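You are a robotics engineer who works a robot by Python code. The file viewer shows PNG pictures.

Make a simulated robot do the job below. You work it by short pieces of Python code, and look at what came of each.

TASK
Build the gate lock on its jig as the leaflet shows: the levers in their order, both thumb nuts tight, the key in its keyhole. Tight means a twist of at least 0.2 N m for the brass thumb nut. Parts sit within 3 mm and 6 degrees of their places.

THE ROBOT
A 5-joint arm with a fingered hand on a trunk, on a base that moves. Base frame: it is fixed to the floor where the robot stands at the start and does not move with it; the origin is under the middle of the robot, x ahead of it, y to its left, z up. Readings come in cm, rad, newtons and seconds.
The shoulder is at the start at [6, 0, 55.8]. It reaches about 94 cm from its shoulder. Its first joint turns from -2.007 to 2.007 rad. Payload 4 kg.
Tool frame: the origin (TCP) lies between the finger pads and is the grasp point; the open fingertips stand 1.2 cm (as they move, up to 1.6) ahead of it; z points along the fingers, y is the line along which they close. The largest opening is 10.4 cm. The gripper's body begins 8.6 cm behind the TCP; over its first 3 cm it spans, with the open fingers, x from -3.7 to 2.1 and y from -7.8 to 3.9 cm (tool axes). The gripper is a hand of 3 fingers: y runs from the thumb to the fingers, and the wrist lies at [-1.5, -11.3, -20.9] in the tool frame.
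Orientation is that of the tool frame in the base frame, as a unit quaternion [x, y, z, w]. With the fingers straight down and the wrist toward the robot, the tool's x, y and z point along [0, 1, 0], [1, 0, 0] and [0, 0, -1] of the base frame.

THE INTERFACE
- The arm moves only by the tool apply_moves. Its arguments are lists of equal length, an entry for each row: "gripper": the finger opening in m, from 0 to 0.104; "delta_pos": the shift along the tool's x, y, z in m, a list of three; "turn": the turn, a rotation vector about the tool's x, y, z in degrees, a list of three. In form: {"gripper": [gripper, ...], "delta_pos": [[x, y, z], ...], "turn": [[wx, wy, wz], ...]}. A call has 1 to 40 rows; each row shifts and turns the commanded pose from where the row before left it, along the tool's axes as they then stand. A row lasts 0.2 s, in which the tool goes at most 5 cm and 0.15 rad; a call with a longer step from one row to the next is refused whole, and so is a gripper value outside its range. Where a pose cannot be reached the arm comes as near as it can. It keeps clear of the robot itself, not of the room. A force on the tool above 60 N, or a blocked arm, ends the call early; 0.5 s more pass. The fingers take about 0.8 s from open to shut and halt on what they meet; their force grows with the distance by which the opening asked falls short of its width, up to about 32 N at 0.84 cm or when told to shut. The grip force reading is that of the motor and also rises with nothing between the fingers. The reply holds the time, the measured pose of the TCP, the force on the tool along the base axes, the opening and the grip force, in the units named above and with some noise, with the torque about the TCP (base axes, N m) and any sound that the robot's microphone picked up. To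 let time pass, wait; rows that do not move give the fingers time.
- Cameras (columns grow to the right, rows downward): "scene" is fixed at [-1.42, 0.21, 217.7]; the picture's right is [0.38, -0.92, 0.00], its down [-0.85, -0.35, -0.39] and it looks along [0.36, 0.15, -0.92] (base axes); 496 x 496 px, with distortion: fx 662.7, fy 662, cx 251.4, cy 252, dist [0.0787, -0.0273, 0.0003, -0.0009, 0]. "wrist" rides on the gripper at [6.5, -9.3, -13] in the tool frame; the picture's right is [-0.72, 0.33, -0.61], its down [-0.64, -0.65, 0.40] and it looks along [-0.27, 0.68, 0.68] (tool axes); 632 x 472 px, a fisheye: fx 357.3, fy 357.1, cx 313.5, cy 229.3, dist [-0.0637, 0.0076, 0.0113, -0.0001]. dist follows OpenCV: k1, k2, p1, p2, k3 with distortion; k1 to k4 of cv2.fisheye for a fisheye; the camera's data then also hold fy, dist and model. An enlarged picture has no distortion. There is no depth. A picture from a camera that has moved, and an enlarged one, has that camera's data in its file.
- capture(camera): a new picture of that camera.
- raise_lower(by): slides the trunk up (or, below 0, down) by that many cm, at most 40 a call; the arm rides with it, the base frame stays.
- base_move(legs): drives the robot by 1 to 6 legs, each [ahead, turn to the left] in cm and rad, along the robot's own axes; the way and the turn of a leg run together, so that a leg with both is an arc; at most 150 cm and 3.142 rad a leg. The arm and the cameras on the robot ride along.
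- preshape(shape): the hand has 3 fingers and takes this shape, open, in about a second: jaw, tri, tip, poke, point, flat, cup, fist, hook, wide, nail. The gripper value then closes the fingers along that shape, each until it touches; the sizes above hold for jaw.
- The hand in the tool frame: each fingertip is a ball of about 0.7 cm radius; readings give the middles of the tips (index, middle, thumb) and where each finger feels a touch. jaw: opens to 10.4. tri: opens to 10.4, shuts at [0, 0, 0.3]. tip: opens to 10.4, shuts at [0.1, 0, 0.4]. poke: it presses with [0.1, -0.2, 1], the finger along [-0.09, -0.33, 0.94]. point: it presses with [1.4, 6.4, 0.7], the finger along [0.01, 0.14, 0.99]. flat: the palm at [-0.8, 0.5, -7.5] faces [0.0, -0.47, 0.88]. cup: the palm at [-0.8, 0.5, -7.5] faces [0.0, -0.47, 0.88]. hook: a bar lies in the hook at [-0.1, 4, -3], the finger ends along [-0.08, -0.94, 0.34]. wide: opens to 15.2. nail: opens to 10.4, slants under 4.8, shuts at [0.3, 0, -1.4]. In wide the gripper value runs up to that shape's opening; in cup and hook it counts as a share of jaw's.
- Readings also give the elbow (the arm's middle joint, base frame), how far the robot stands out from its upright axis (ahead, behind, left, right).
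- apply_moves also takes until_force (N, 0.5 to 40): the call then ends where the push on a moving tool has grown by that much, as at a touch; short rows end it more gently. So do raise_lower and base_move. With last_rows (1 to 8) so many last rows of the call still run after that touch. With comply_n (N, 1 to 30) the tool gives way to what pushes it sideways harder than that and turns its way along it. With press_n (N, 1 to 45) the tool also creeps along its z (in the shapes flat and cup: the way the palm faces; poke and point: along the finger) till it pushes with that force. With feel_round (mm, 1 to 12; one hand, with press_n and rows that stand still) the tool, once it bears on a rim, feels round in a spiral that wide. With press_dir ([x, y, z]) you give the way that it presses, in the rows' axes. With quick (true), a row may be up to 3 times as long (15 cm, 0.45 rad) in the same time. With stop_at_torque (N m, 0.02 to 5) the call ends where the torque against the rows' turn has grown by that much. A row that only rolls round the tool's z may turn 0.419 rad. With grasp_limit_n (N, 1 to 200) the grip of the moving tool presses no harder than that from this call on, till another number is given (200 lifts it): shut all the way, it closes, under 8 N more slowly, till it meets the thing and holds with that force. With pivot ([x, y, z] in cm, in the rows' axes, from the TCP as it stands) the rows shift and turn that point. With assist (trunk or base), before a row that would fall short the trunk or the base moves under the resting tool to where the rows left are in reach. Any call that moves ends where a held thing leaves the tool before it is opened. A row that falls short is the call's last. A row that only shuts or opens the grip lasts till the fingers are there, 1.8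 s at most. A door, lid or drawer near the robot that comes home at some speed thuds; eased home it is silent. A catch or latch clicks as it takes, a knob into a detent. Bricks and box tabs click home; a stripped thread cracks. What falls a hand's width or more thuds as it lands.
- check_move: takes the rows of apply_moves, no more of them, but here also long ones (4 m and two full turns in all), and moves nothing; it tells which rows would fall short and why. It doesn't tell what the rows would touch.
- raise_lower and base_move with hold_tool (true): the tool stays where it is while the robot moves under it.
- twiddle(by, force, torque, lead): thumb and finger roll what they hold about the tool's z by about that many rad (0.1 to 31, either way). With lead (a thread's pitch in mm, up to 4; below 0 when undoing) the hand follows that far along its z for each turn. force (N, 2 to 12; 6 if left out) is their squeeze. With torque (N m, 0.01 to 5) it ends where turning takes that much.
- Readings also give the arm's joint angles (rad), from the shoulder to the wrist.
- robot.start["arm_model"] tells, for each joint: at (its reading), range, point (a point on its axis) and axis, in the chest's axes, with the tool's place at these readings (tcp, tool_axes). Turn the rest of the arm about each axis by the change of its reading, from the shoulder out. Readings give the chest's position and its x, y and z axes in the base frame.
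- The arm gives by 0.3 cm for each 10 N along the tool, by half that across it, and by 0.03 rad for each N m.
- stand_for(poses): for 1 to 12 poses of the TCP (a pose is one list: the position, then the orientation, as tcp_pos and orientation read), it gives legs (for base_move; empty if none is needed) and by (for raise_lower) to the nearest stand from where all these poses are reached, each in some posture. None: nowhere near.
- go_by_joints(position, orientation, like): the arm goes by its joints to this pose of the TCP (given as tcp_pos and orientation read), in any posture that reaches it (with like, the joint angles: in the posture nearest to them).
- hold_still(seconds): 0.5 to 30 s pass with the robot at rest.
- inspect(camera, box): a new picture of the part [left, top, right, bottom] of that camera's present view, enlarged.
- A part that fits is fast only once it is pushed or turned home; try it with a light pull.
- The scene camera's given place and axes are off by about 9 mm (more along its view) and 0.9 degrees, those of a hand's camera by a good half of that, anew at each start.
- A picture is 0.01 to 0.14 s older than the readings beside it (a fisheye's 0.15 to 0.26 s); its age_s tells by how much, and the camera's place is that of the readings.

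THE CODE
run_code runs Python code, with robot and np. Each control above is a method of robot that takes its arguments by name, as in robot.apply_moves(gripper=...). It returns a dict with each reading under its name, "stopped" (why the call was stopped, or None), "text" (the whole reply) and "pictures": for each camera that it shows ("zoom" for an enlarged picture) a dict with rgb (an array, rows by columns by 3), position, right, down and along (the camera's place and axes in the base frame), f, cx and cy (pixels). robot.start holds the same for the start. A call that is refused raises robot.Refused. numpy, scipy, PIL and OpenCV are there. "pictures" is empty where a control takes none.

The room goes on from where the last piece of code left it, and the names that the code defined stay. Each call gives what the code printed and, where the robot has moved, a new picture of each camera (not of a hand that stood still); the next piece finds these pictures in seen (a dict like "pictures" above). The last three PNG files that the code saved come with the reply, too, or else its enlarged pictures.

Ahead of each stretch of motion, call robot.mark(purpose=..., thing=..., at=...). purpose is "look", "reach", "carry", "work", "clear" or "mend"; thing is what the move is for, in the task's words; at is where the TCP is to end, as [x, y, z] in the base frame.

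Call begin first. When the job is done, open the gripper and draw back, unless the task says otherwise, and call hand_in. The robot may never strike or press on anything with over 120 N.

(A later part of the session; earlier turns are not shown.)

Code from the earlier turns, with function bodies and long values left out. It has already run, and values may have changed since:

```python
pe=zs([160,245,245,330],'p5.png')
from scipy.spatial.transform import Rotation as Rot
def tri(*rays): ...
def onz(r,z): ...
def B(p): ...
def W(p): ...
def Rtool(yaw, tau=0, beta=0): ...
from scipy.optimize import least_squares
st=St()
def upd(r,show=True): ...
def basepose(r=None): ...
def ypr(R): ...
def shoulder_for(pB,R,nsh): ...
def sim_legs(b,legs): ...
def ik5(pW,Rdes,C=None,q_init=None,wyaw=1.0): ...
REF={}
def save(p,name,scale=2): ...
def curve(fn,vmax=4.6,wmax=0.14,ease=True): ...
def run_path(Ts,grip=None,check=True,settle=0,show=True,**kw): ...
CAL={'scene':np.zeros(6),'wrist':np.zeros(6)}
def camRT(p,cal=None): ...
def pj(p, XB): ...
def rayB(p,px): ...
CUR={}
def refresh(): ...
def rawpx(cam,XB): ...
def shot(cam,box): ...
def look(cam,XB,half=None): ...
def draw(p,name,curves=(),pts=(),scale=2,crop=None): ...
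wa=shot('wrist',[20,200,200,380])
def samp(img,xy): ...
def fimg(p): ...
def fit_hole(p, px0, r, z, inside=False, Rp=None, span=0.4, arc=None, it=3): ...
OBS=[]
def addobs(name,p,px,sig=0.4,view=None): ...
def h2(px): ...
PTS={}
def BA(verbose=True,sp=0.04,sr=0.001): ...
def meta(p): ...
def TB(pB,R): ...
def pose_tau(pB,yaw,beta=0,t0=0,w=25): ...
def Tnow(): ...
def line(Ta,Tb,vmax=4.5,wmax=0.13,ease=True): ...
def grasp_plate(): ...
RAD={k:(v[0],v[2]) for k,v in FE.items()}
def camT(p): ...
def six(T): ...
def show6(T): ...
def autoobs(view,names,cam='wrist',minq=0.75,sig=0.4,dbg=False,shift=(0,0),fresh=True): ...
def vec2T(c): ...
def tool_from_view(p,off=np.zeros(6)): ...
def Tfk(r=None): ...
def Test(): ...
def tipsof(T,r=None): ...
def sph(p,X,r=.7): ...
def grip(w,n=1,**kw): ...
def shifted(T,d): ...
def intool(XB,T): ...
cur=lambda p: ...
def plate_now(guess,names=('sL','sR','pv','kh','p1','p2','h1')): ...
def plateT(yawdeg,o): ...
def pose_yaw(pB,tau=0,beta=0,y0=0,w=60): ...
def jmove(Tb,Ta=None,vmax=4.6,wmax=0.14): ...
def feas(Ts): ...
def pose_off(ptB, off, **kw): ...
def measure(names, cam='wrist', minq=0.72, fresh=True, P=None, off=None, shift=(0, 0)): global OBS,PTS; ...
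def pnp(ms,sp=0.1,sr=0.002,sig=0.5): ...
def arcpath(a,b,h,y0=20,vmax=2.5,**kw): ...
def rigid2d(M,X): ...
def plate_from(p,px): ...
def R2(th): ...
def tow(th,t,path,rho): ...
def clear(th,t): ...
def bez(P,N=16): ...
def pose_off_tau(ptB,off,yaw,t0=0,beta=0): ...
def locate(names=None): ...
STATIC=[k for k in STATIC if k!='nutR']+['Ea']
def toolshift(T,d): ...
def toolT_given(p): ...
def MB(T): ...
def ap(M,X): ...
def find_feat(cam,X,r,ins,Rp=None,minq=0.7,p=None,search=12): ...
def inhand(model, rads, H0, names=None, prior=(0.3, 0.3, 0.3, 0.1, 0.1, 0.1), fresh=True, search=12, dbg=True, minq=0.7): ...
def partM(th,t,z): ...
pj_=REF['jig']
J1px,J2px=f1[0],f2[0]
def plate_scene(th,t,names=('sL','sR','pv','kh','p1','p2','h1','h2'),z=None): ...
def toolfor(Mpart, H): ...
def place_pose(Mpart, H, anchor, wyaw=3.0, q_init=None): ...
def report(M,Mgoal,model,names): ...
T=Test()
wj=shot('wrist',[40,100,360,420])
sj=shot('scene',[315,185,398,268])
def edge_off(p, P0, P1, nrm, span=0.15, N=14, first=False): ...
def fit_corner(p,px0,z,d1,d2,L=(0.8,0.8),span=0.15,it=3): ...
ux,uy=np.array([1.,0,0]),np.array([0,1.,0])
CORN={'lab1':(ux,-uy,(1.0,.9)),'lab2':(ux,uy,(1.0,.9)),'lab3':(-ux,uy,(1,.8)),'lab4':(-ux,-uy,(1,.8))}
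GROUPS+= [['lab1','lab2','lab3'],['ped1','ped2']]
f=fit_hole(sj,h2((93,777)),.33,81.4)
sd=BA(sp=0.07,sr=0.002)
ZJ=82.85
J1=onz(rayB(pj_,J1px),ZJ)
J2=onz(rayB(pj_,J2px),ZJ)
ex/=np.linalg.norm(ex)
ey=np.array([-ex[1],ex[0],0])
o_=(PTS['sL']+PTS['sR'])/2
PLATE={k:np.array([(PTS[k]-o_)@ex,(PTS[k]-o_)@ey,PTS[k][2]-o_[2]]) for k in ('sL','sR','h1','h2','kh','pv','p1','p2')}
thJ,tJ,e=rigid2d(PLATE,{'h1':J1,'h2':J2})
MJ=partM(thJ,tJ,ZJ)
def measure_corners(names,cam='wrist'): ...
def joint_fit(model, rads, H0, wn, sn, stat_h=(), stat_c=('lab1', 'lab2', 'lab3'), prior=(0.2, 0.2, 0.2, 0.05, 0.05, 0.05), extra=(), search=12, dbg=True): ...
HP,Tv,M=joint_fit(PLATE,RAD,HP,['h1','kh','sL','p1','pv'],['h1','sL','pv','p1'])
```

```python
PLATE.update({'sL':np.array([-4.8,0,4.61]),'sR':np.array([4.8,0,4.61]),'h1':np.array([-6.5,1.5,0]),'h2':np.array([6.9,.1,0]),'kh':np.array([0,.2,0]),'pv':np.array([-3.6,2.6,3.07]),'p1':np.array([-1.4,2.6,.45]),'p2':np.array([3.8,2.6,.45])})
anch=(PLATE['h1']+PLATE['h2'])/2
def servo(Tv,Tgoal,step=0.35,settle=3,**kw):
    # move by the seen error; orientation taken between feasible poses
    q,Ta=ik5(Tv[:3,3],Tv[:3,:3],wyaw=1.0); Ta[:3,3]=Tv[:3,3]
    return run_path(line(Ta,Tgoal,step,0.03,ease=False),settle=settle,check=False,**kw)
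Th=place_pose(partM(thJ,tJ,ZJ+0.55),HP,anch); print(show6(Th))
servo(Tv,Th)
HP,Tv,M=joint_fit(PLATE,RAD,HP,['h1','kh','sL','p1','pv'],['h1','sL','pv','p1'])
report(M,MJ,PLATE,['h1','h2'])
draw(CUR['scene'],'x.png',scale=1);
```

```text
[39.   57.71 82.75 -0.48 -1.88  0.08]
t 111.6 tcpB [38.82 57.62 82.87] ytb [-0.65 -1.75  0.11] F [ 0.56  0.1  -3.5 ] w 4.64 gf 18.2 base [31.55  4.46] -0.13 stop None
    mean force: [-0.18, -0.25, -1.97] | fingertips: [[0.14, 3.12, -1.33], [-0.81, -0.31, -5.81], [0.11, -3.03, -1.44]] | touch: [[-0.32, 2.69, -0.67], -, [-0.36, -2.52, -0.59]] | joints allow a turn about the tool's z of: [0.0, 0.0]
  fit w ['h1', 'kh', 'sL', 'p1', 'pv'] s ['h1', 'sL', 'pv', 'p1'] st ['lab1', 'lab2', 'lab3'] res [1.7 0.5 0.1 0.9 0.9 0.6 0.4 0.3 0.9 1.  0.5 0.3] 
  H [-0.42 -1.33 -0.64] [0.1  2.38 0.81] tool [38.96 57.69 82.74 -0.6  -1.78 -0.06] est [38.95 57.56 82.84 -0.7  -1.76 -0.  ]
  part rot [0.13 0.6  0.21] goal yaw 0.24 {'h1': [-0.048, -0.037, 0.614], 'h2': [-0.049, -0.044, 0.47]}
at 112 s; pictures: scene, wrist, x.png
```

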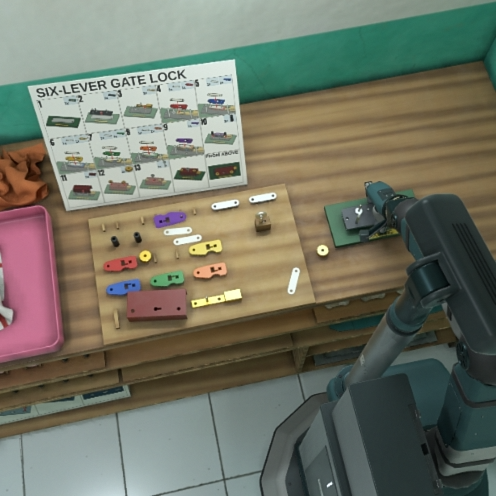

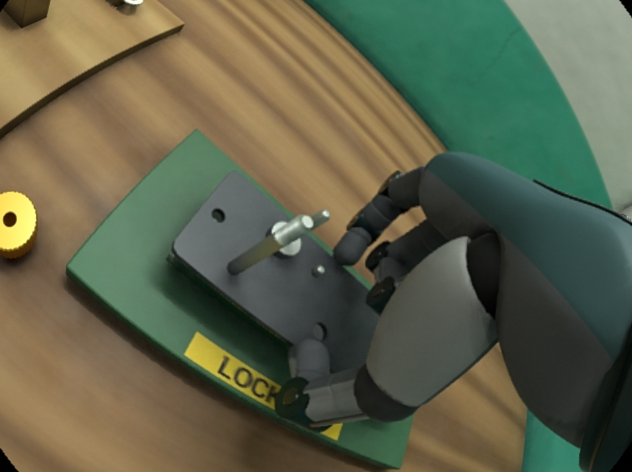

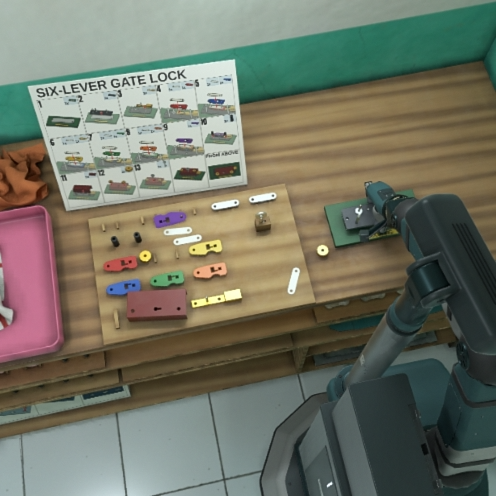

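```python
T1=shifted(Tv,[0.04,0.04,-0.15]); T2=shifted(T1,[0,0,-1.2])
run_path([Tv]+line(T1,T2,0.12,ease=False),until_force=4,check=False)
upd(robot.hold_still(seconds=0.5))
HP,Tv,M=joint_fit(PLATE,RAD,HP,['h1','kh','sL','p1','pv'],['h1','sL','pv','p1'],search=18)
report(M,partM(thJ,tJ,82.34),PLATE,['h1','h2'])
pw=shot('wrist',[140,150,400,410]); save(pw,'pw.png')
```

```text
t 114.4 tcpB [39.15 57.59 81.78] ytb [-0.65 -1.75  0.11] F [-0.3   0.09 -2.5 ] w 4.64 gf 18.4 base [31.55  4.45] -0.13 stop stopped in row 11: the force on the tool changed by as much as was asked; the commanded pose now lies on the row's line, as far along as the tool got
    fingertips: [[0.14, 3.12, -1.33], [-0.81, -0.31, -5.81], [0.11, -2.87, -1.43]] | touch: [[-0.35, 2.73, -0.7], -, [-0.34, -2.5, -0.59]] | joints allow a turn about the tool's z of: [0.0, 0.0] | stopped in row 11: the force on the tool changed by as much as was asked; the commanded pose now lies on the row's line, as far along as the tool got
t 114.9 tcpB [39.15 57.59 81.78] ytb [-0.65 -1.75  0.11] F [ 0.02 -0.5  -2.  ] w 4.64 gf 18.0 base [31.56  4.45] -0.14 stop None
    mean force: [0.07, -0.77, -1.58] | fingertips: [[0.14, 3.12, -1.33], [-0.81, -0.31, -5.81], [0.11, -2.87, -1.43]] | touch: [[-0.28, 2.74, -0.67], -, [-0.34, -2.53, -0.68]]
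  fit w ['kh', 'sL', 'p1', 'pv'] s ['h1', 'sL', 'pv', 'p1'] st ['lab1', 'lab2', 'lab3'] res [1.3 0.5 0.6 0.9 0.9 0.1 1.  0.2 0.2 0.4 0.4] 
  H [-0.44 -1.33 -0.63] [0.16 1.81 0.98] tool [39.   57.75 81.71 -0.58 -1.6   0.04] est [39.13 57.63 81.81 -0.71 -1.75  0.11]
  part rot [0.1  0.21 0.4 ] goal yaw 0.24 {'h1': [0.011, 0.005, 0.036], 'h2': [0.014, 0.041, -0.015]}
at 115 s; pictures: scene, wrist, pw.png
```

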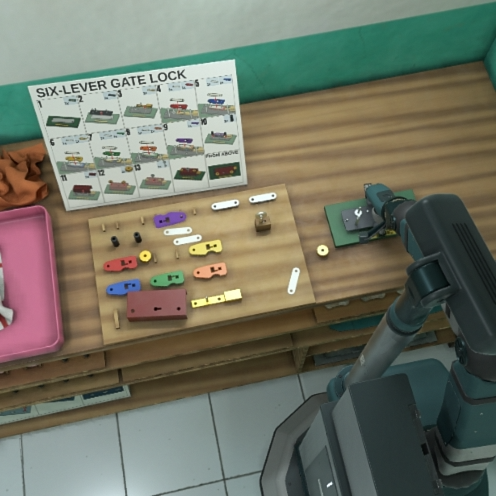

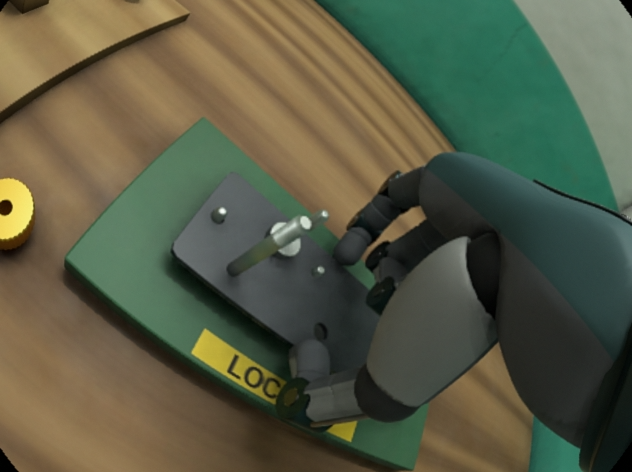

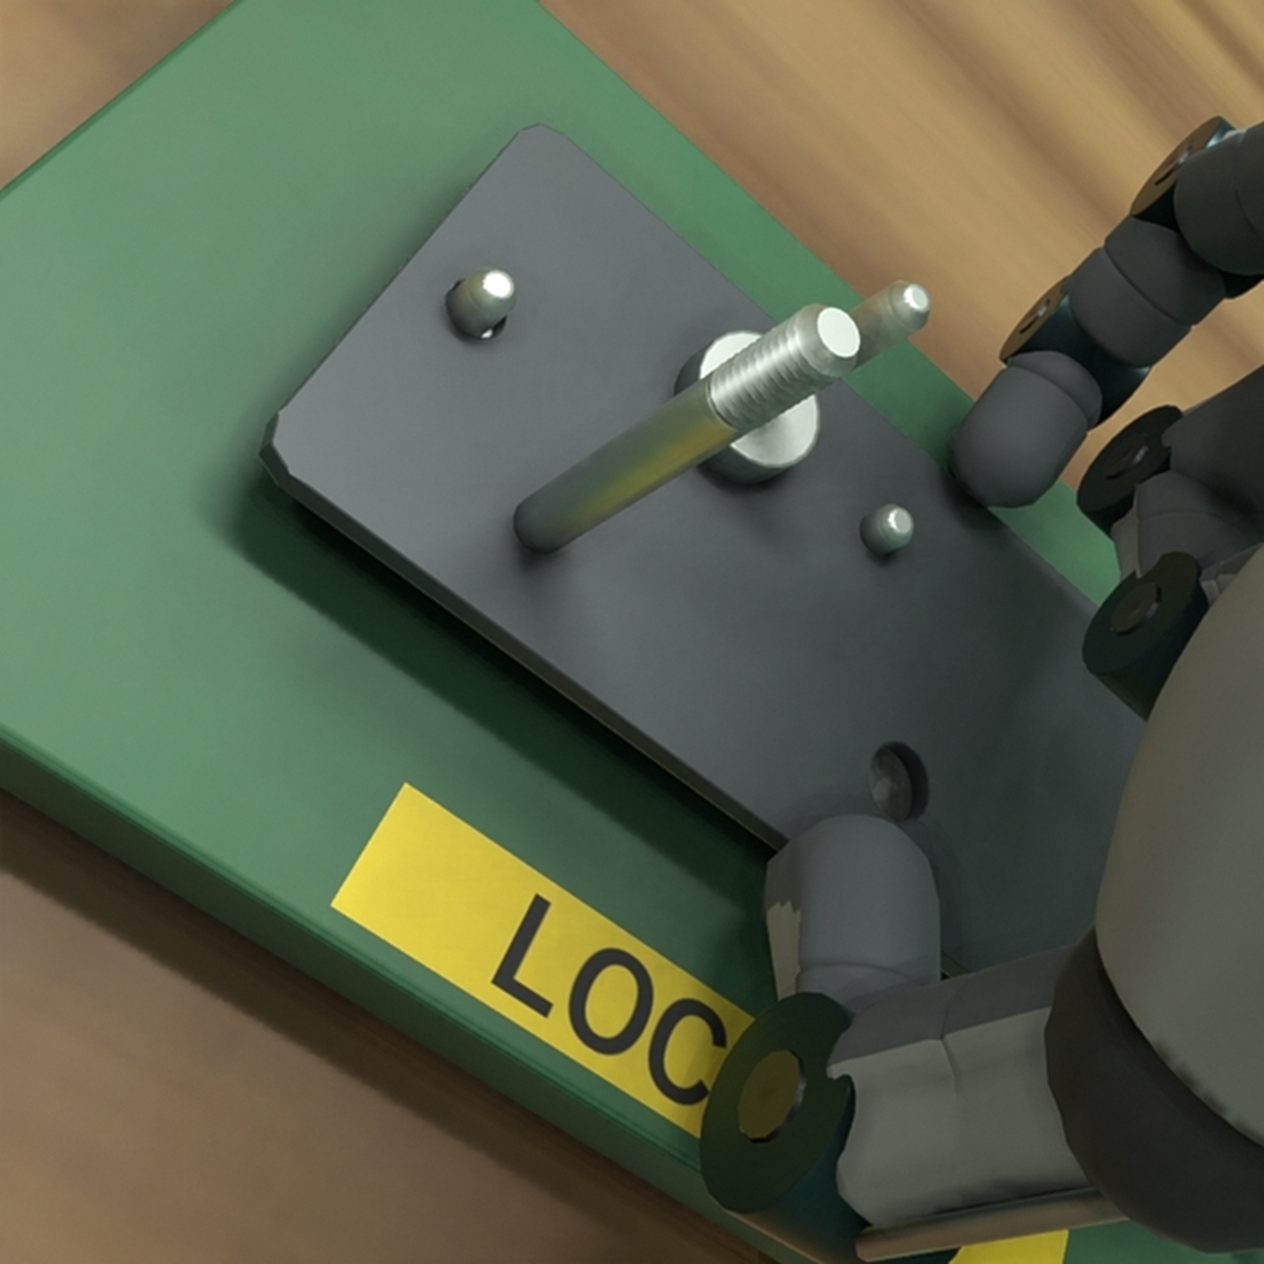

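```python
robot.mark(purpose='clear',thing='lock plate',at=list(map(float,W([39,47,89]))))
grip(0.048,1,grasp_limit_n=200)
def spline(P,yaws=None,tau=0,y0=0,vmax=3.5,T0=None):
    # smooth path through bench points, tool straight down
    from scipy.interpolate import PchipInterpolator as Pc
    P=np.array(P,float); d=np.r_[0,np.cumsum(np.linalg.norm(np.diff(P,axis=0),axis=1)**0.7)]; f=Pc(d/d[-1],P)
    e0=np.zeros(3) if T0 is None else Rot.from_matrix(pose_yaw(P[0],tau=tau,y0=y0)[:3,:3].T@T0[:3,:3]).as_rotvec()
    def fn(s):
        T=pose_yaw(f(s),tau=tau,y0=y0); k=np.clip(1-(s-0.3)/0.6,0,1); T[:3,:3]=T[:3,:3]@Rot.from_rotvec(e0*k).as_matrix(); return T
    return feas(curve(fn,vmax))
T=Test(); c0=B(T[:3,3])
run_path(spline([c0,c0+[0,0,1.5],c0+[0,0,6],[39,52,89.3],[39,45.7,89.3]],T0=T),settle=2)
for k,a_,b_ in (('hFL',(744,548),(884,1004)),('hFR',(929,512),(1024,1052)),('hNR',(950,614),(962,1159)),('hNL',(763,652),(815,1107)),('tFL',(365,649),(611,928)),('tNL',(379,729),(552,998))):
    print(k,tri(rayB(pe,h2(a_)),rayB(wa,h2(b_)))[0])
f1=fit_hole(pe,h2((543,608)),.135,83.9,True); f2=fit_hole(wa,h2((661,970)),.135,83.9,True); print(f1,f2)
addobs('stump',pe,f1[0],.4); addobs('stump',wa,f2[0],.5,'v1'); PTS['stump']=tri(rayB(pe,f1[0]),rayB(wa,f2[0]))[0]; RAD['stump']=(.135,1); print(PTS['stump'],PTS['b1'],PTS['b2'])
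MP=partM(thJ,tJ,82.34)
for k in ('sL','sR','kh','pv','p1','p2'): PTS['J'+k]=ap(MP,PLATE[k]); RAD['J'+k]=RAD[k]
PTS['Jpin1']=J1.copy(); PTS['Jpin2']=J2.copy(); RAD['Jpin1']=RAD['Jpin2']=(.13,1)
JN=['JsL','JsR','Jkh','Jpv','Jp1','Jp2','Jpin1','Jpin2']
print(autoobs('v6',JN+['nutR2'],dbg=True))
for m in measure_corners(['lab1','lab2','lab3']): addobs(m[0],m[1],m[2],.4,'v6'); print(m[0])
pw=shot('wrist',[180,40,460,320]); save(pw,'pw.png')
```

```text
t 115.6 tcpB [39.14 57.63 81.78] ytb [-0.64 -1.69  0.01] F [-0.33 -0.13 -0.7 ] w 4.67 gf 0.0 base [31.55  4.45] -0.13 stop None
    mean force: [-0.23, -0.07, -0.48] | fingertips: [[0.06, 3.21, -1.28], [-0.81, -0.31, -5.81], [0.11, -3.0, -1.4]] | joints allow a turn about the tool's z of: [0.0, 0.0]
t 117.9 tcpB [39.08 45.78 89.32] ytb [-4.03 -0.04 -0.16] F [-0.5  -0.02  1.1 ] w 4.72 gf 0.0 base [31.55  4.45] -0.13 stop None
    mean force: [0.0, -0.27, -0.17] | fingertips: [[0.07, 3.1, -1.39], [-0.88, -0.39, -4.77], [0.11, -3.22, -1.46]] | joints allow a turn about the tool's z of: [0.0, 0.0]
hFL [ 2.53 46.66 82.29]
hFR [ 6.   46.66 82.38]
hNR [ 5.99 44.6  82.38]
hNL [ 2.49 44.59 82.26]
tFL [-4.69 46.41 81.47]
tNL [-4.7  44.84 81.45]
(array([271.19, 304.26]), np.float64(0.12359364821581156), 0.004257809901969813, 0.95) (array([330.07, 485.04]), np.float64(0.12191029905701117), 0.005023871273033317, 0.85)
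[-1.33 45.63 84.03] [-3.92 45.63 81.34] [ 1.28 45.64 81.34]
JsL True [ 8.46 14.41] [0.2 0.  1. ]
Jkh True [ 6.73 11.84] [0.42 0.   0.95]
Jpv True [ 6.09 11.63] [0.13 0.01 0.93]
Jp1 True [ 5.42 11.68] [0.15 0.01 0.9 ]
Jp2 False [-8.67 -4.76] [0.17 0.   0.35]
Jpin1 True [ 5.4 10.3] [0.13 0.01 0.9 ]
Jpin2 True [-7.95  7.3 ] [0.12 0.01 0.8 ]
nutR2 True [ 4.94 11.98] [0.33 0.   1.  ]
['JsL', 'Jkh', 'Jpv', 'Jp1', 'Jpin1', 'Jpin2', 'nutR2']
lab1
lab2
lab3
at 118 s; pictures: scene, wrist, pw.png
```

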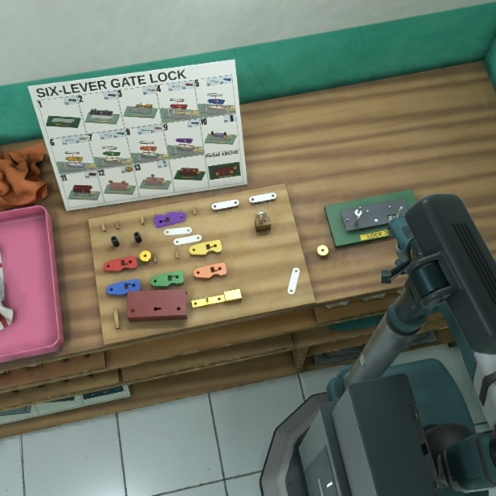

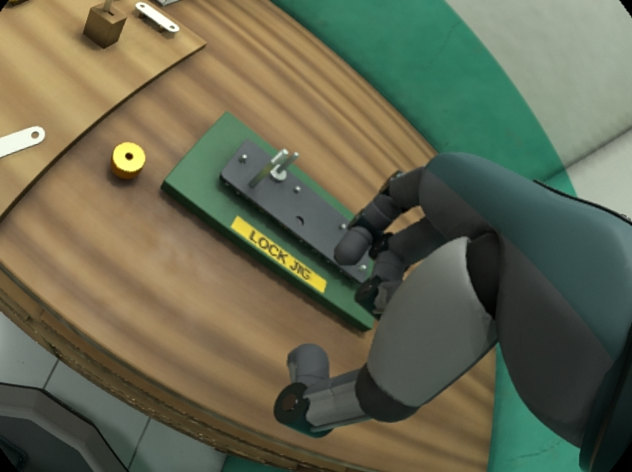

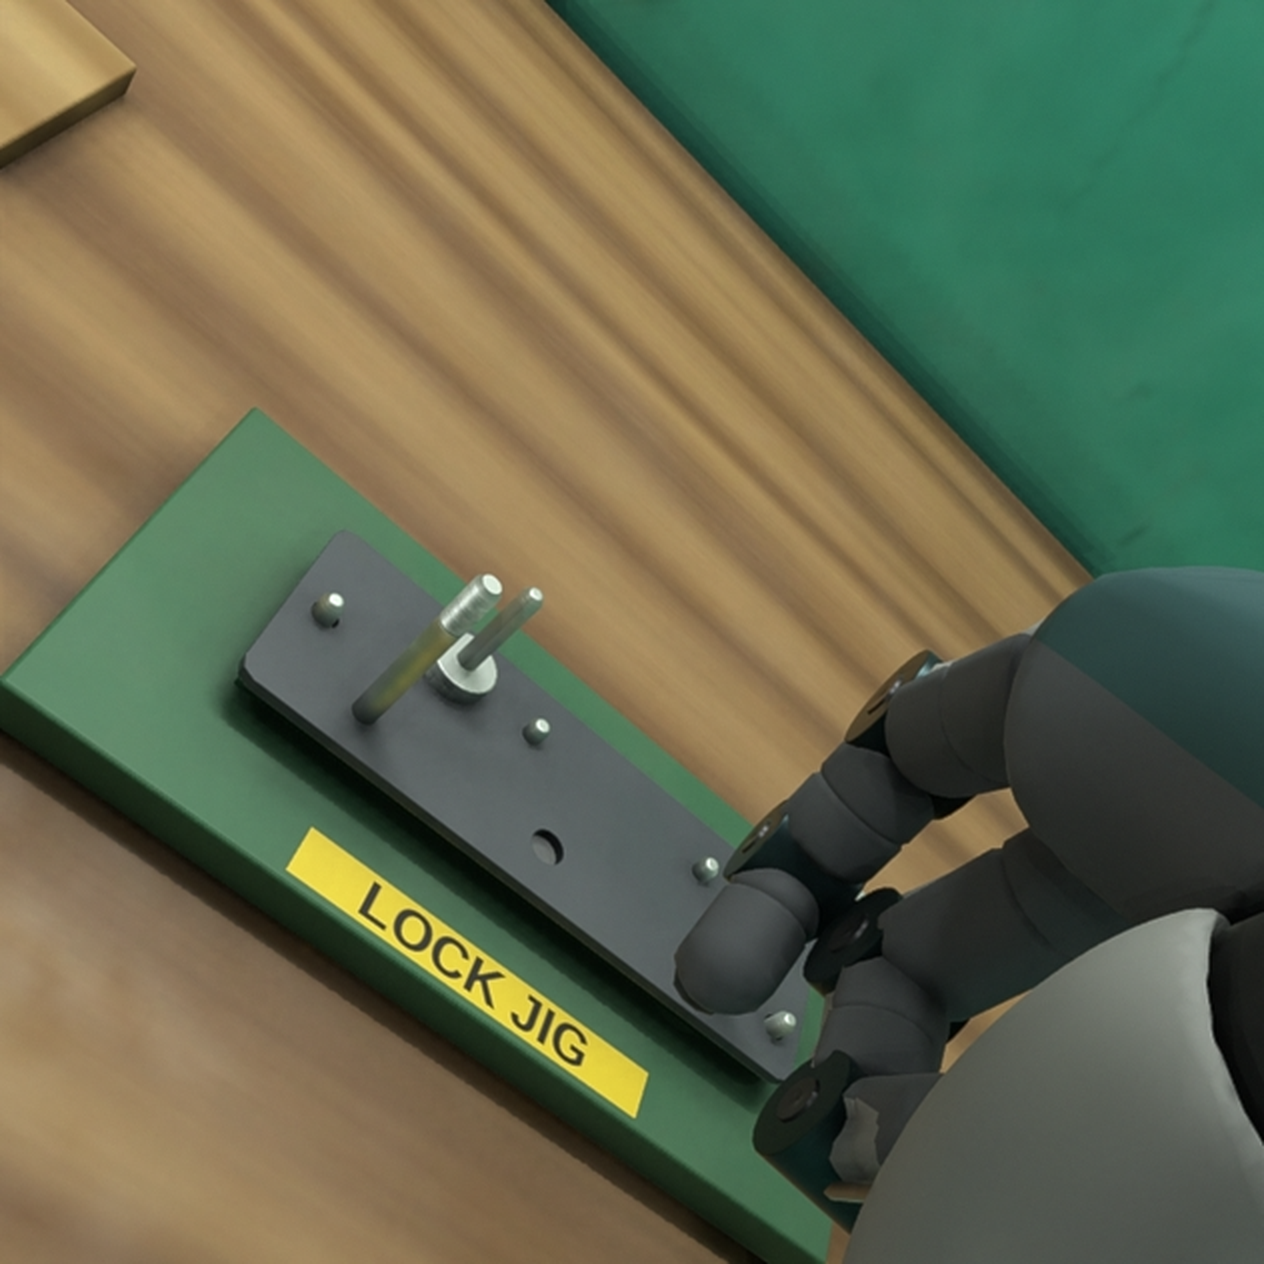

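```python
OBS[:]=[o for o in OBS if not(o[0]=='Jpin2' and o[4]=='v6')]
RAILN=5.0
def rail(pB,R,steer=True):
    # drive along the bench till the arm's plane gives this tool pose
    b=basepose()
    for i in range(3):
        nsh=b[1]+6*np.sin(b[2]) if i==0 else e[1]+6*np.sin(e[2])
        ush=shoulder_for(pB,R,nsh)[0]; s=(ush-6*np.cos(b[2])-b[0])/np.cos(b[2])
        turn=0.0
        if steer and abs(s)>15:
            want=np.clip((RAILN-b[1])/60*(-np.sign(s)),-0.02,0.02)   # heading for the next (opposite) run
            turn=float(np.clip(want-b[2],-0.03,0.03))
            if abs(turn)<0.006: turn=0.0
        e=sim_legs(b,[[s,turn]])[-1]
    print('  rail',round(s,2),round(turn,3))
    return upd(robot.base_move(legs=[[float(s),turn]]))
GB=np.array([3.65,45.63,80.84+1.0])
robot.mark(purpose='reach',thing='bolt',at=list(map(float,W(GB+[0,0,.3]))))
rail(GB,Rtool(0))
upd(robot.preshape(shape='jaw'))
refresh(); REF['jig2']=shot('scene',[335,173,418,256]); save(REF['jig2'],'ph.png')
for k in JN:
    f=find_feat('scene',PTS[k],*RAD[k],p=REF['jig2'],search=6); print(k,f[2:] if f else None)
    if f: addobs(k,f[0],f[1],.3)
GROUPS+=[['JsL','JsR'],['Jp1','Jp2'],['Jpin1','Jpin2']]
sd=BA(sp=0.07,sr=0.002)
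for k in JN+['nutR2','lab1','b1','b2','stump']: print(k,PTS[k])
save(REF['jig2'],'ph.png')
```

```text
rail -32.38 0.012
t 120.2 tcpB [ 6.27 45.63 89.46] ytb [-3.1  -0.06  0.1 ] F [-0.6  0.9 -1. ] w 4.72 gf 0.2 base [-0.62  4.17] 0.84 stop None
    fingertips: [[0.07, 3.1, -1.39], [-0.88, -0.39, -4.77], [0.11, -3.22, -1.46]]
t 121.1 tcpB [ 6.31 45.63 89.45] ytb [-3.1   0.04  0.16] F [0.2  0.11 0.2 ] w 9.89 gf 0.0 base [-0.58  4.17] 0.8 stop None
    fingertips: [[0.56, 5.77, 0.3], [-1.05, 5.17, 0.5], [0.08, -5.94, 0.3]]
JsL (array([ 0.9 , -0.54]), 0.95)
JsR (array([ 0.87, -0.84]), 1.0)
Jkh (array([ 0.7 , -0.74]), 0.875)
Jpv (array([ 0.38, -0.82]), 1.0)
Jp1 (array([ 0.32, -0.62]), 0.975)
Jp2 (array([ 0.32, -0.79]), 1.0)
Jpin1 (array([ 0.18, -0.13]), 1.0)
Jpin2 (array([ 0.14, -0.22]), 1.0)
scene [-0.2632  0.4057 -0.1724 -0.0037 -0.0021 -0.0056] +- [0.1784 0.1905 0.2375 0.0014 0.0013 0.0015]
wrist [-0.2919 -0.487   0.7203 -0.0004  0.0012  0.0071] +- [0.0409 0.038  0.0846 0.0012 0.0015 0.0014]
cost 54.55255912347316 n 213 rms px 0.12671359519625477
v0 [-0.0181 -0.0063 -0.0011 -0.     -0.0004  0.0011]
v1 [ 0.0292  0.0425 -0.001  -0.0007  0.0004 -0.0014]
v2 [ 0.0028 -0.0952  0.0633  0.0001  0.0003 -0.0001]
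v3 [-0.0265  0.0221  0.036  -0.0001  0.0003 -0.0005]
v4 [ 0.0869  0.116  -0.1258 -0.0003  0.0006  0.0016]
v5 [ 0.0197 -0.0076  0.0299 -0.      0.0003 -0.001 ]
v6 [-0.0467 -0.0764 -0.0131  0.001  -0.0001  0.001 ]
worst [('Bb', 'v2', [-0.5, -0.3]), ('green', 'v2', [0.4, 0.3]), ('green', 'v4', [-0.2, -0.4]), ('Ca', 'v3', [-0.4, -0.1]), ('Bb', 'v3', [0.2, 0.3])]
JsL [34.67 56.38 86.93]
JsR [44.19 56.42 86.95]
Jkh [39.47 56.62 82.29]
Jpv [35.84 59.01 85.38]
Jp1 [38.04 59.02 82.74]
Jp2 [43.18 59.01 82.79]
Jpin1 [32.9  57.84 82.87]
Jpin2 [46.3  56.53 82.85]
nutR2 [26.01 52.21 81.34]
lab1 [35.14 54.1  81.22]
b1 [-3.94 45.6  81.35]
b2 [ 1.27 45.61 81.35]
stump [-1.33 45.61 83.92]
at 121 s; pictures: scene, wrist, ph.png
```

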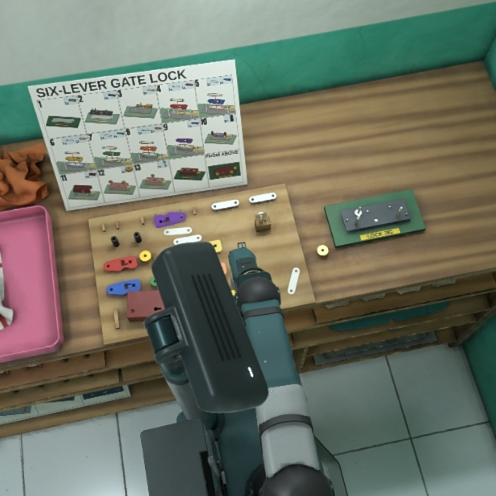

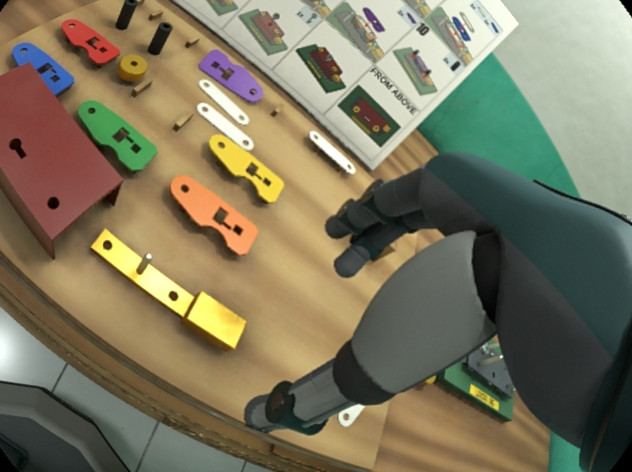

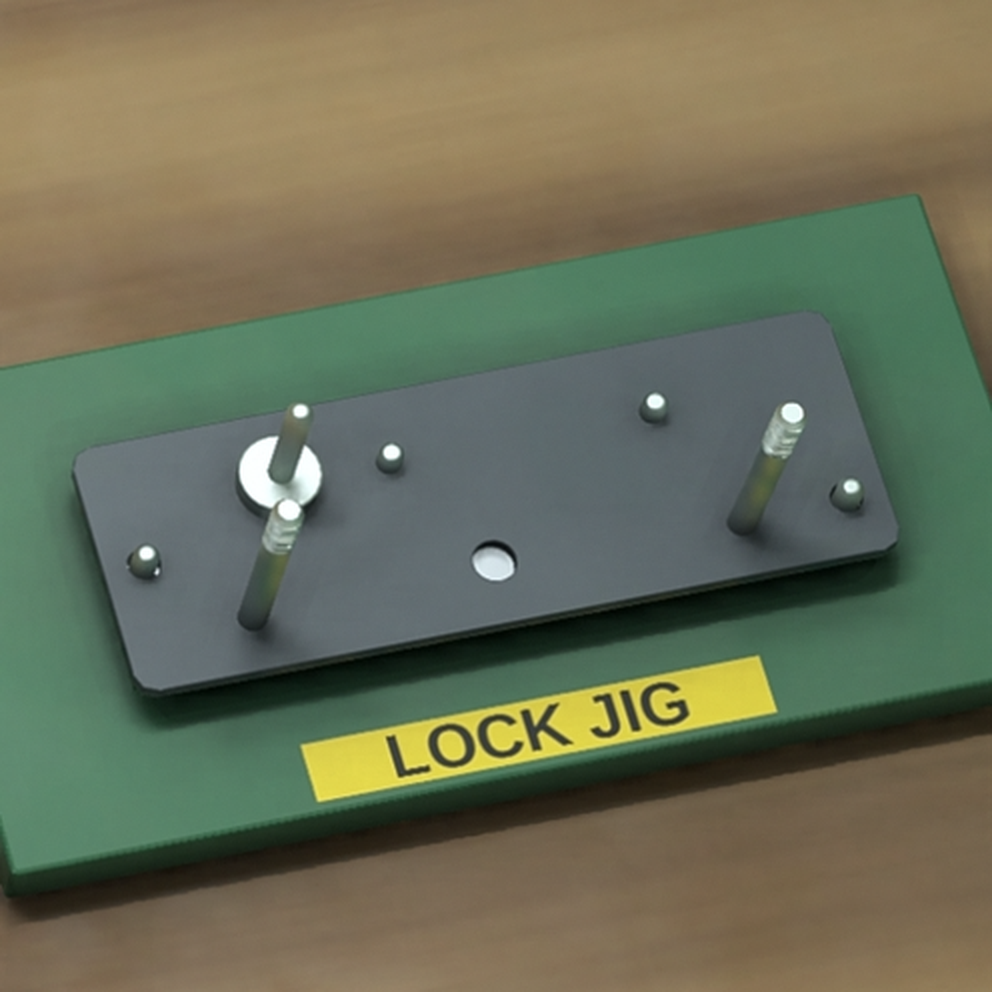

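```python
X={}
for k in ('sL','sR','kh','pv','p1','p2'):
    o=[o for o in OBS if o[0]=='J'+k and o[1]['cam']=='scene'][-1]; X[k]=onz(rayB(o[1],o[2]),82.32+PLATE[k][2])
thP,tP,e=rigid2d(PLATE,X); print(thP,tP,e); MP=partM(thP,tP,82.32)
for k in ('sR','p2'): PTS['J'+k]=X[k]; print(X[k])
BOLT={'b1':np.array([0,0,0.]),'b2':np.array([5.2,0,0]),'stump':np.array([2.6,0,2.58])}
thB,tB,e=rigid2d(BOLT,{k:PTS[k] for k in BOLT}); MBolt=partM(thB,tB,PTS['b1'][2]); print(thB,tB,e)
ZB=80.85
GB=ap(MBolt,[7.58,0,0]); GB[2]=ZB+1.0
JT=np.array([0,0,0.35])
Tg=pose_off_tau(GB,JT,thB); print(show6(Tg))
T=Test(); Th=shifted(Tg,[0,0,2.0])
run_path(feas(line(T,Th,1.2)),0.033,settle=3)
STATIC=[k for k in STATIC if k not in ('b1','b2')]
Tv,off=locate(STATIC+['b1','b2','stump']); print(tipsof(Tv))
draw(CUR['scene'],'x.png',scale=1);
```

```text
0.3243582764105142 [39.46 56.41] 0.016859670379368197
[44.28 56.43 86.93]
[43.24 59.03 82.77]
0.10028622763164396 [-3.93 45.6 ] 0.003456060709851716
[ 3.65 45.61 82.2   0.1   0.17  0.  ]
t 123.2 tcpB [ 3.58 45.66 84.01] ytb [ 0.12  0.26 -0.25] F [-0.03  0.14 -0.1 ] w 3.26 gf 0.0 base [-0.58  4.17] 0.81 stop None
    mean force: [-0.06, -0.32, 0.17] | fingertips: [[0.63, 2.29, 0.5], [-1.12, 2.38, 0.42], [0.05, -2.35, 0.27]] | joints allow a turn about the tool's z of: [0.0, 0.0]
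  loc 16 res 1.47 vision [ 3.59 45.68 84.09  0.28  0.17 -0.31] est [ 3.63 45.67 84.05  0.19  0.17 -0.33]
[array([ 2.95, 47.97, 83.61]), array([ 4.7 , 48.07, 83.68]), array([ 3.55, 43.33, 83.81])]
at 123 s; pictures: scene, wrist, x.png
```

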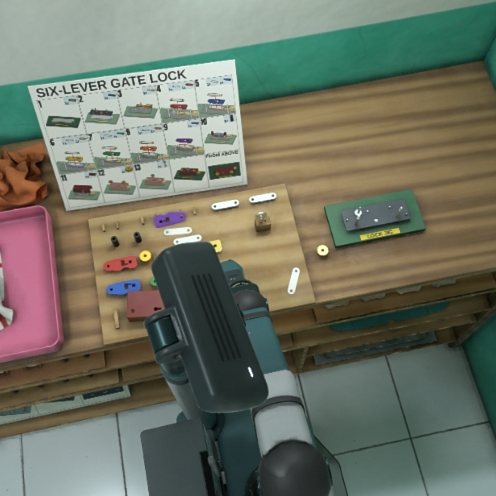

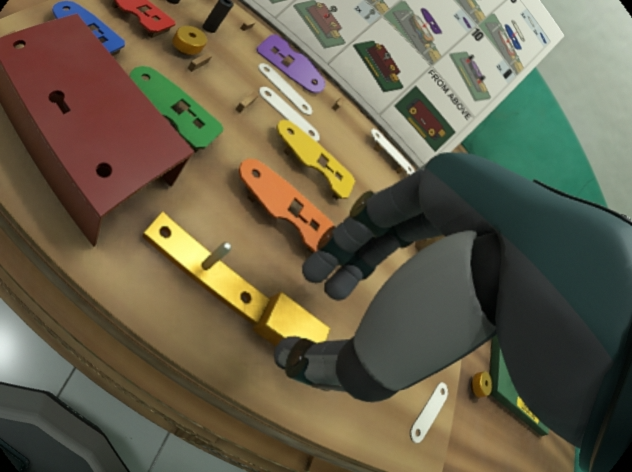

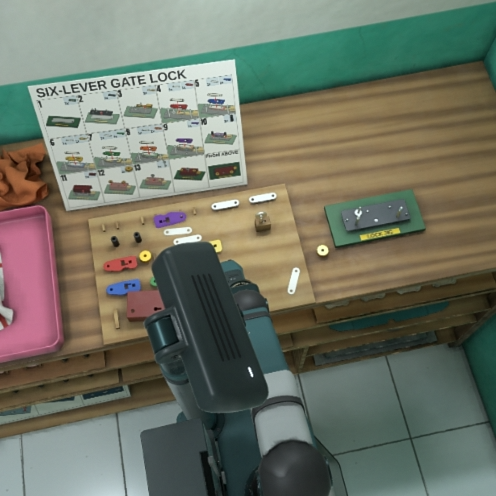

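```python
servo(Tv,shifted(Tg,[0.04,0,0.03]),0.5,settle=0,until_force=4)
assert st.r['stopped'] is None
grip(0.010,2,grasp_limit_n=22)
assert st.r['stopped'] is None
H0=np.linalg.inv(MB(Test()))@MBolt
robot.mark(purpose='carry',thing='bolt',at=list(map(float,W([45.6,59,83.7]))))
T=Test(); run_path(line(T,shifted(T,[0,0,1.5]),0.5,ease=False),settle=3)
refresh(); pw=shot('wrist',[130,170,380,420]); save(pw,'pw.png')
HB,ms=inhand(BOLT,RAD,H0,search=24,minq=.6); print(H0[:3,3]); save(pw,'pw.png')
```

```text
t 124.4 tcpB [ 3.65 45.72 82.29] ytb [0.02 0.25 0.26] F [-0.39 -0.22 -0.8 ] w 3.22 gf 0.0 base [-0.58  4.19] 0.81 stop None
    fingertips: [[0.63, 2.29, 0.5], [-1.12, 2.38, 0.42], [0.05, -2.35, 0.27]] | joints allow a turn about the tool's z of: [0.0, 0.0]
t 125.5 tcpB [ 3.64 45.71 82.26] ytb [0.02 0.3  0.16] F [-0.43  0.78  0.  ] w 2.15 gf 21.9 base [-0.58  4.18] 0.81 stop None
    mean force: [0.1, -0.25, 0.21] | fingertips: [[0.63, 1.56, 0.39], [-1.1, 1.66, 0.29], [0.05, -1.55, 0.21]] | touch: [[0.61, 1.12, 0.31], [-1.09, 1.15, 0.31], [-0.02, -1.02, 0.19]] | joints allow a turn about the tool's z of: [0.0, 0.0]
t 127.0 tcpB [ 3.78 45.47 83.76] ytb [0.02 0.15 0.21] F [ 0.44 -0.42 -1.  ] w 1.99 gf 21.4 base [-0.59  4.18] 0.81 stop None
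    mean force: [-0.06, -0.42, -1.11] | fingertips: [[0.51, 1.54, 0.27], [-1.1, 1.66, 0.29], [0.05, -1.55, 0.21]] | touch: [[0.59, 1.07, 0.31], [-1.07, 1.19, 0.32], [-0.01, -1.0, 0.19]] | joints allow a turn about the tool's z of: [0.0, 0.0]
  inhand ['b1', 'b2', 'stump'] res 0.01 pos [ 7.53 -0.2   1.01] rot [-0.18 -1.61  1.97]
[ 7.58 -0.04  0.91]
at 127 s; pictures: scene, wrist, pw.png
```

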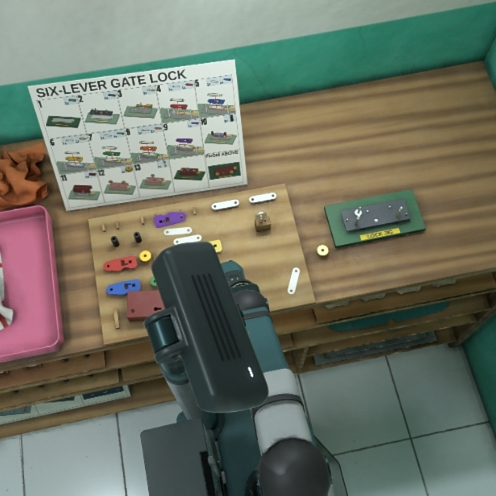

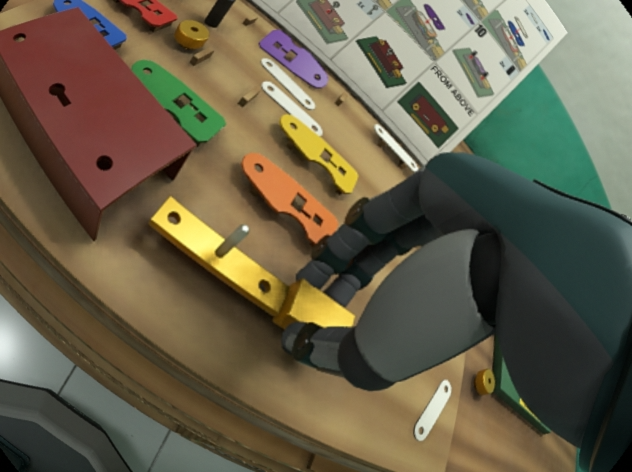

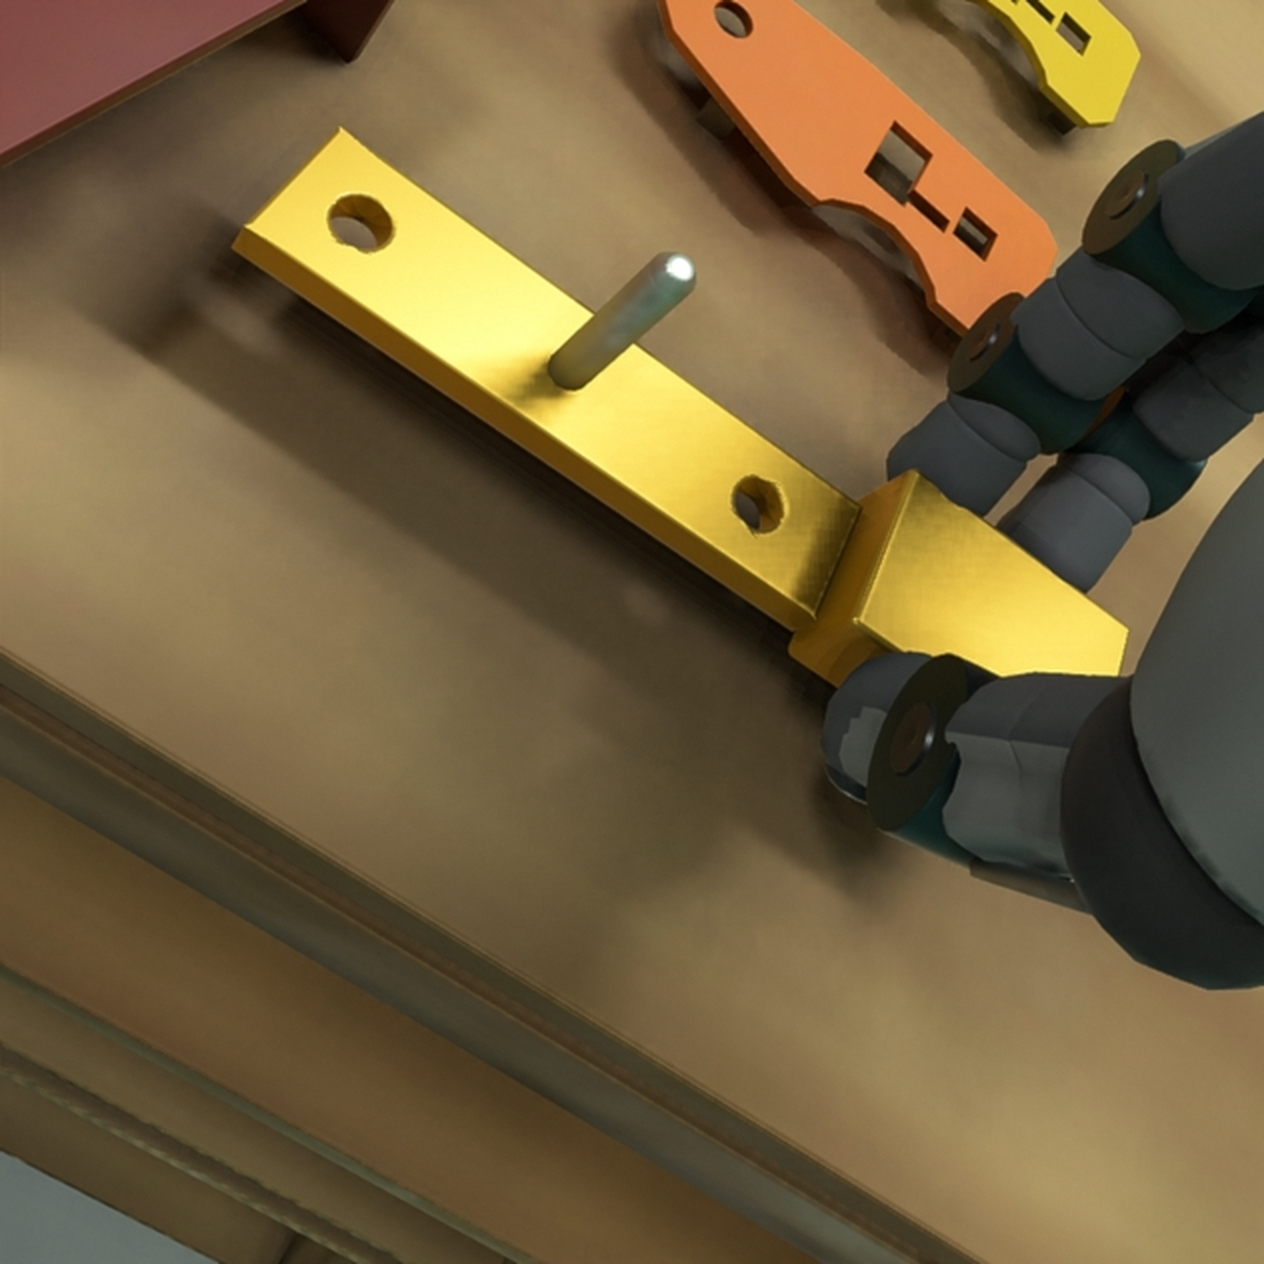

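```python
MBgoal=MP@partM(0,[-1.4,2.6],0.5)
Tg=toolfor(MBgoal,HB); print(show6(Tg))
rail(B(Tg[:3,3]),Tg[:3,:3])
def via(T0,P,Tend,vmax=3.5):
    # smooth path from T0 through bench points to Tend, orientation kept feasible
    from scipy.interpolate import PchipInterpolator as Pc
    P=np.array([B(T0[:3,3])]+list(P)+[B(Tend[:3,3])],float); d=np.r_[0,np.cumsum(np.linalg.norm(np.diff(P,axis=0),axis=1)**0.7)]; f=Pc(d/d[-1],P)
    y0=ypr(T0[:3,:3]); y1=ypr(Tend[:3,:3])
    def fn(s):
        k=np.clip(s/0.8,0,1); y=y0+(y1-y0)*k; return pose_yaw(f(s),tau=y[1],beta=y[2],y0=y[0])
    Ts=curve(fn,vmax); Ts[0]=T0; Ts[-1]=Tend; return Ts
aB=np.array([2.6,0,0])
Th=place_pose(MP@partM(0,[-1.4,2.6],0.5+1.2),HB,aB); print(show6(Th)); e=B(Th[:3,3])+[0.15,0,0]; Th=shifted(Th,[0.15,0,0])
run_path(via(Test(),[[e[0],49.5,88.5],[e[0],54,89.5],[e[0],e[1]-.2,89.0],[e[0],e[1],e[2]+1.5]],Th,2.5),settle=3,until_force=5)
JST=['JsL','Jpv','Jpin1','Jkh','JsR','nutR2']
HB,Tv,M=joint_fit(BOLT,RAD,HB,list(BOLT),list(BOLT),stat_h=JST)
report(M,MBgoal,BOLT,['b1','b2'])
pw=shot('wrist',[130,170,380,420]); save(pw,'pw.png'); ph=look('scene',[42,58,84]); save(ph,'ph.png')
```

```text
[45.6  58.98 83.62 -1.64  1.62 -0.12]
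  rail 42.36 -0.028
t 129.6 tcpB [46.34 45.66 83.69] ytb [-1.41  0.05  0.16] F [-0.46  0.56 -1.3 ] w 1.98 gf 22.1 base [41.08  4.32] -0.6 stop None
    fingertips: [[0.56, 1.53, 0.36], [-1.1, 1.66, 0.29], [0.05, -1.55, 0.21]] | touch: [[0.63, 1.08, 0.31], [-1.09, 1.21, 0.23], [-0.01, -1.01, 0.24]]
[45.6  58.98 84.86 -1.68  1.13 -0.14]
t 138.2 tcpB [45.77 58.96 84.9 ] ytb [-1.92  1.08 -0.06] F [ 1.06  0.49 -1.  ] w 1.73 gf 22.1 base [41.09  4.32] -0.54 stop None
    mean force: [-0.06, -0.37, -1.3] | fingertips: [[0.47, 1.51, 0.43], [-1.19, 1.68, 0.23], [-0.07, -1.52, 0.22]] | touch: [[0.38, 1.1, 0.42], [-1.06, 1.27, 0.35], [-0.14, -1.07, 0.19]] | joints allow a turn about the tool's z of: [0.0, 0.0]
  fit w ['b1', 'b2'] s ['b1', 'b2', 'stump'] st ['lab1', 'lab2', 'lab3', 'JsL', 'Jpv', 'Jpin1', 'Jkh', 'JsR'] res [1.2 0.7 2.1 1.8 0.1 1.3 1.  0.2 0.1 1.5 0.4 0.9 0.6] 
  H [ 7.44 -0.09  1.21] [-0.06 -2.9   0.93] tool [45.85 59.08 84.76 -1.7   1.04 -0.04] est [45.87 58.94 84.89 -1.83  1.07 -0.03]
  part rot [ 0.   -1.86 -0.77] goal yaw 0.32 {'b1': [0.349, 0.208, 0.861], 'b2': [0.346, 0.108, 1.03]}
at 138 s; pictures: scene, wrist, pw.png, ph.png
```

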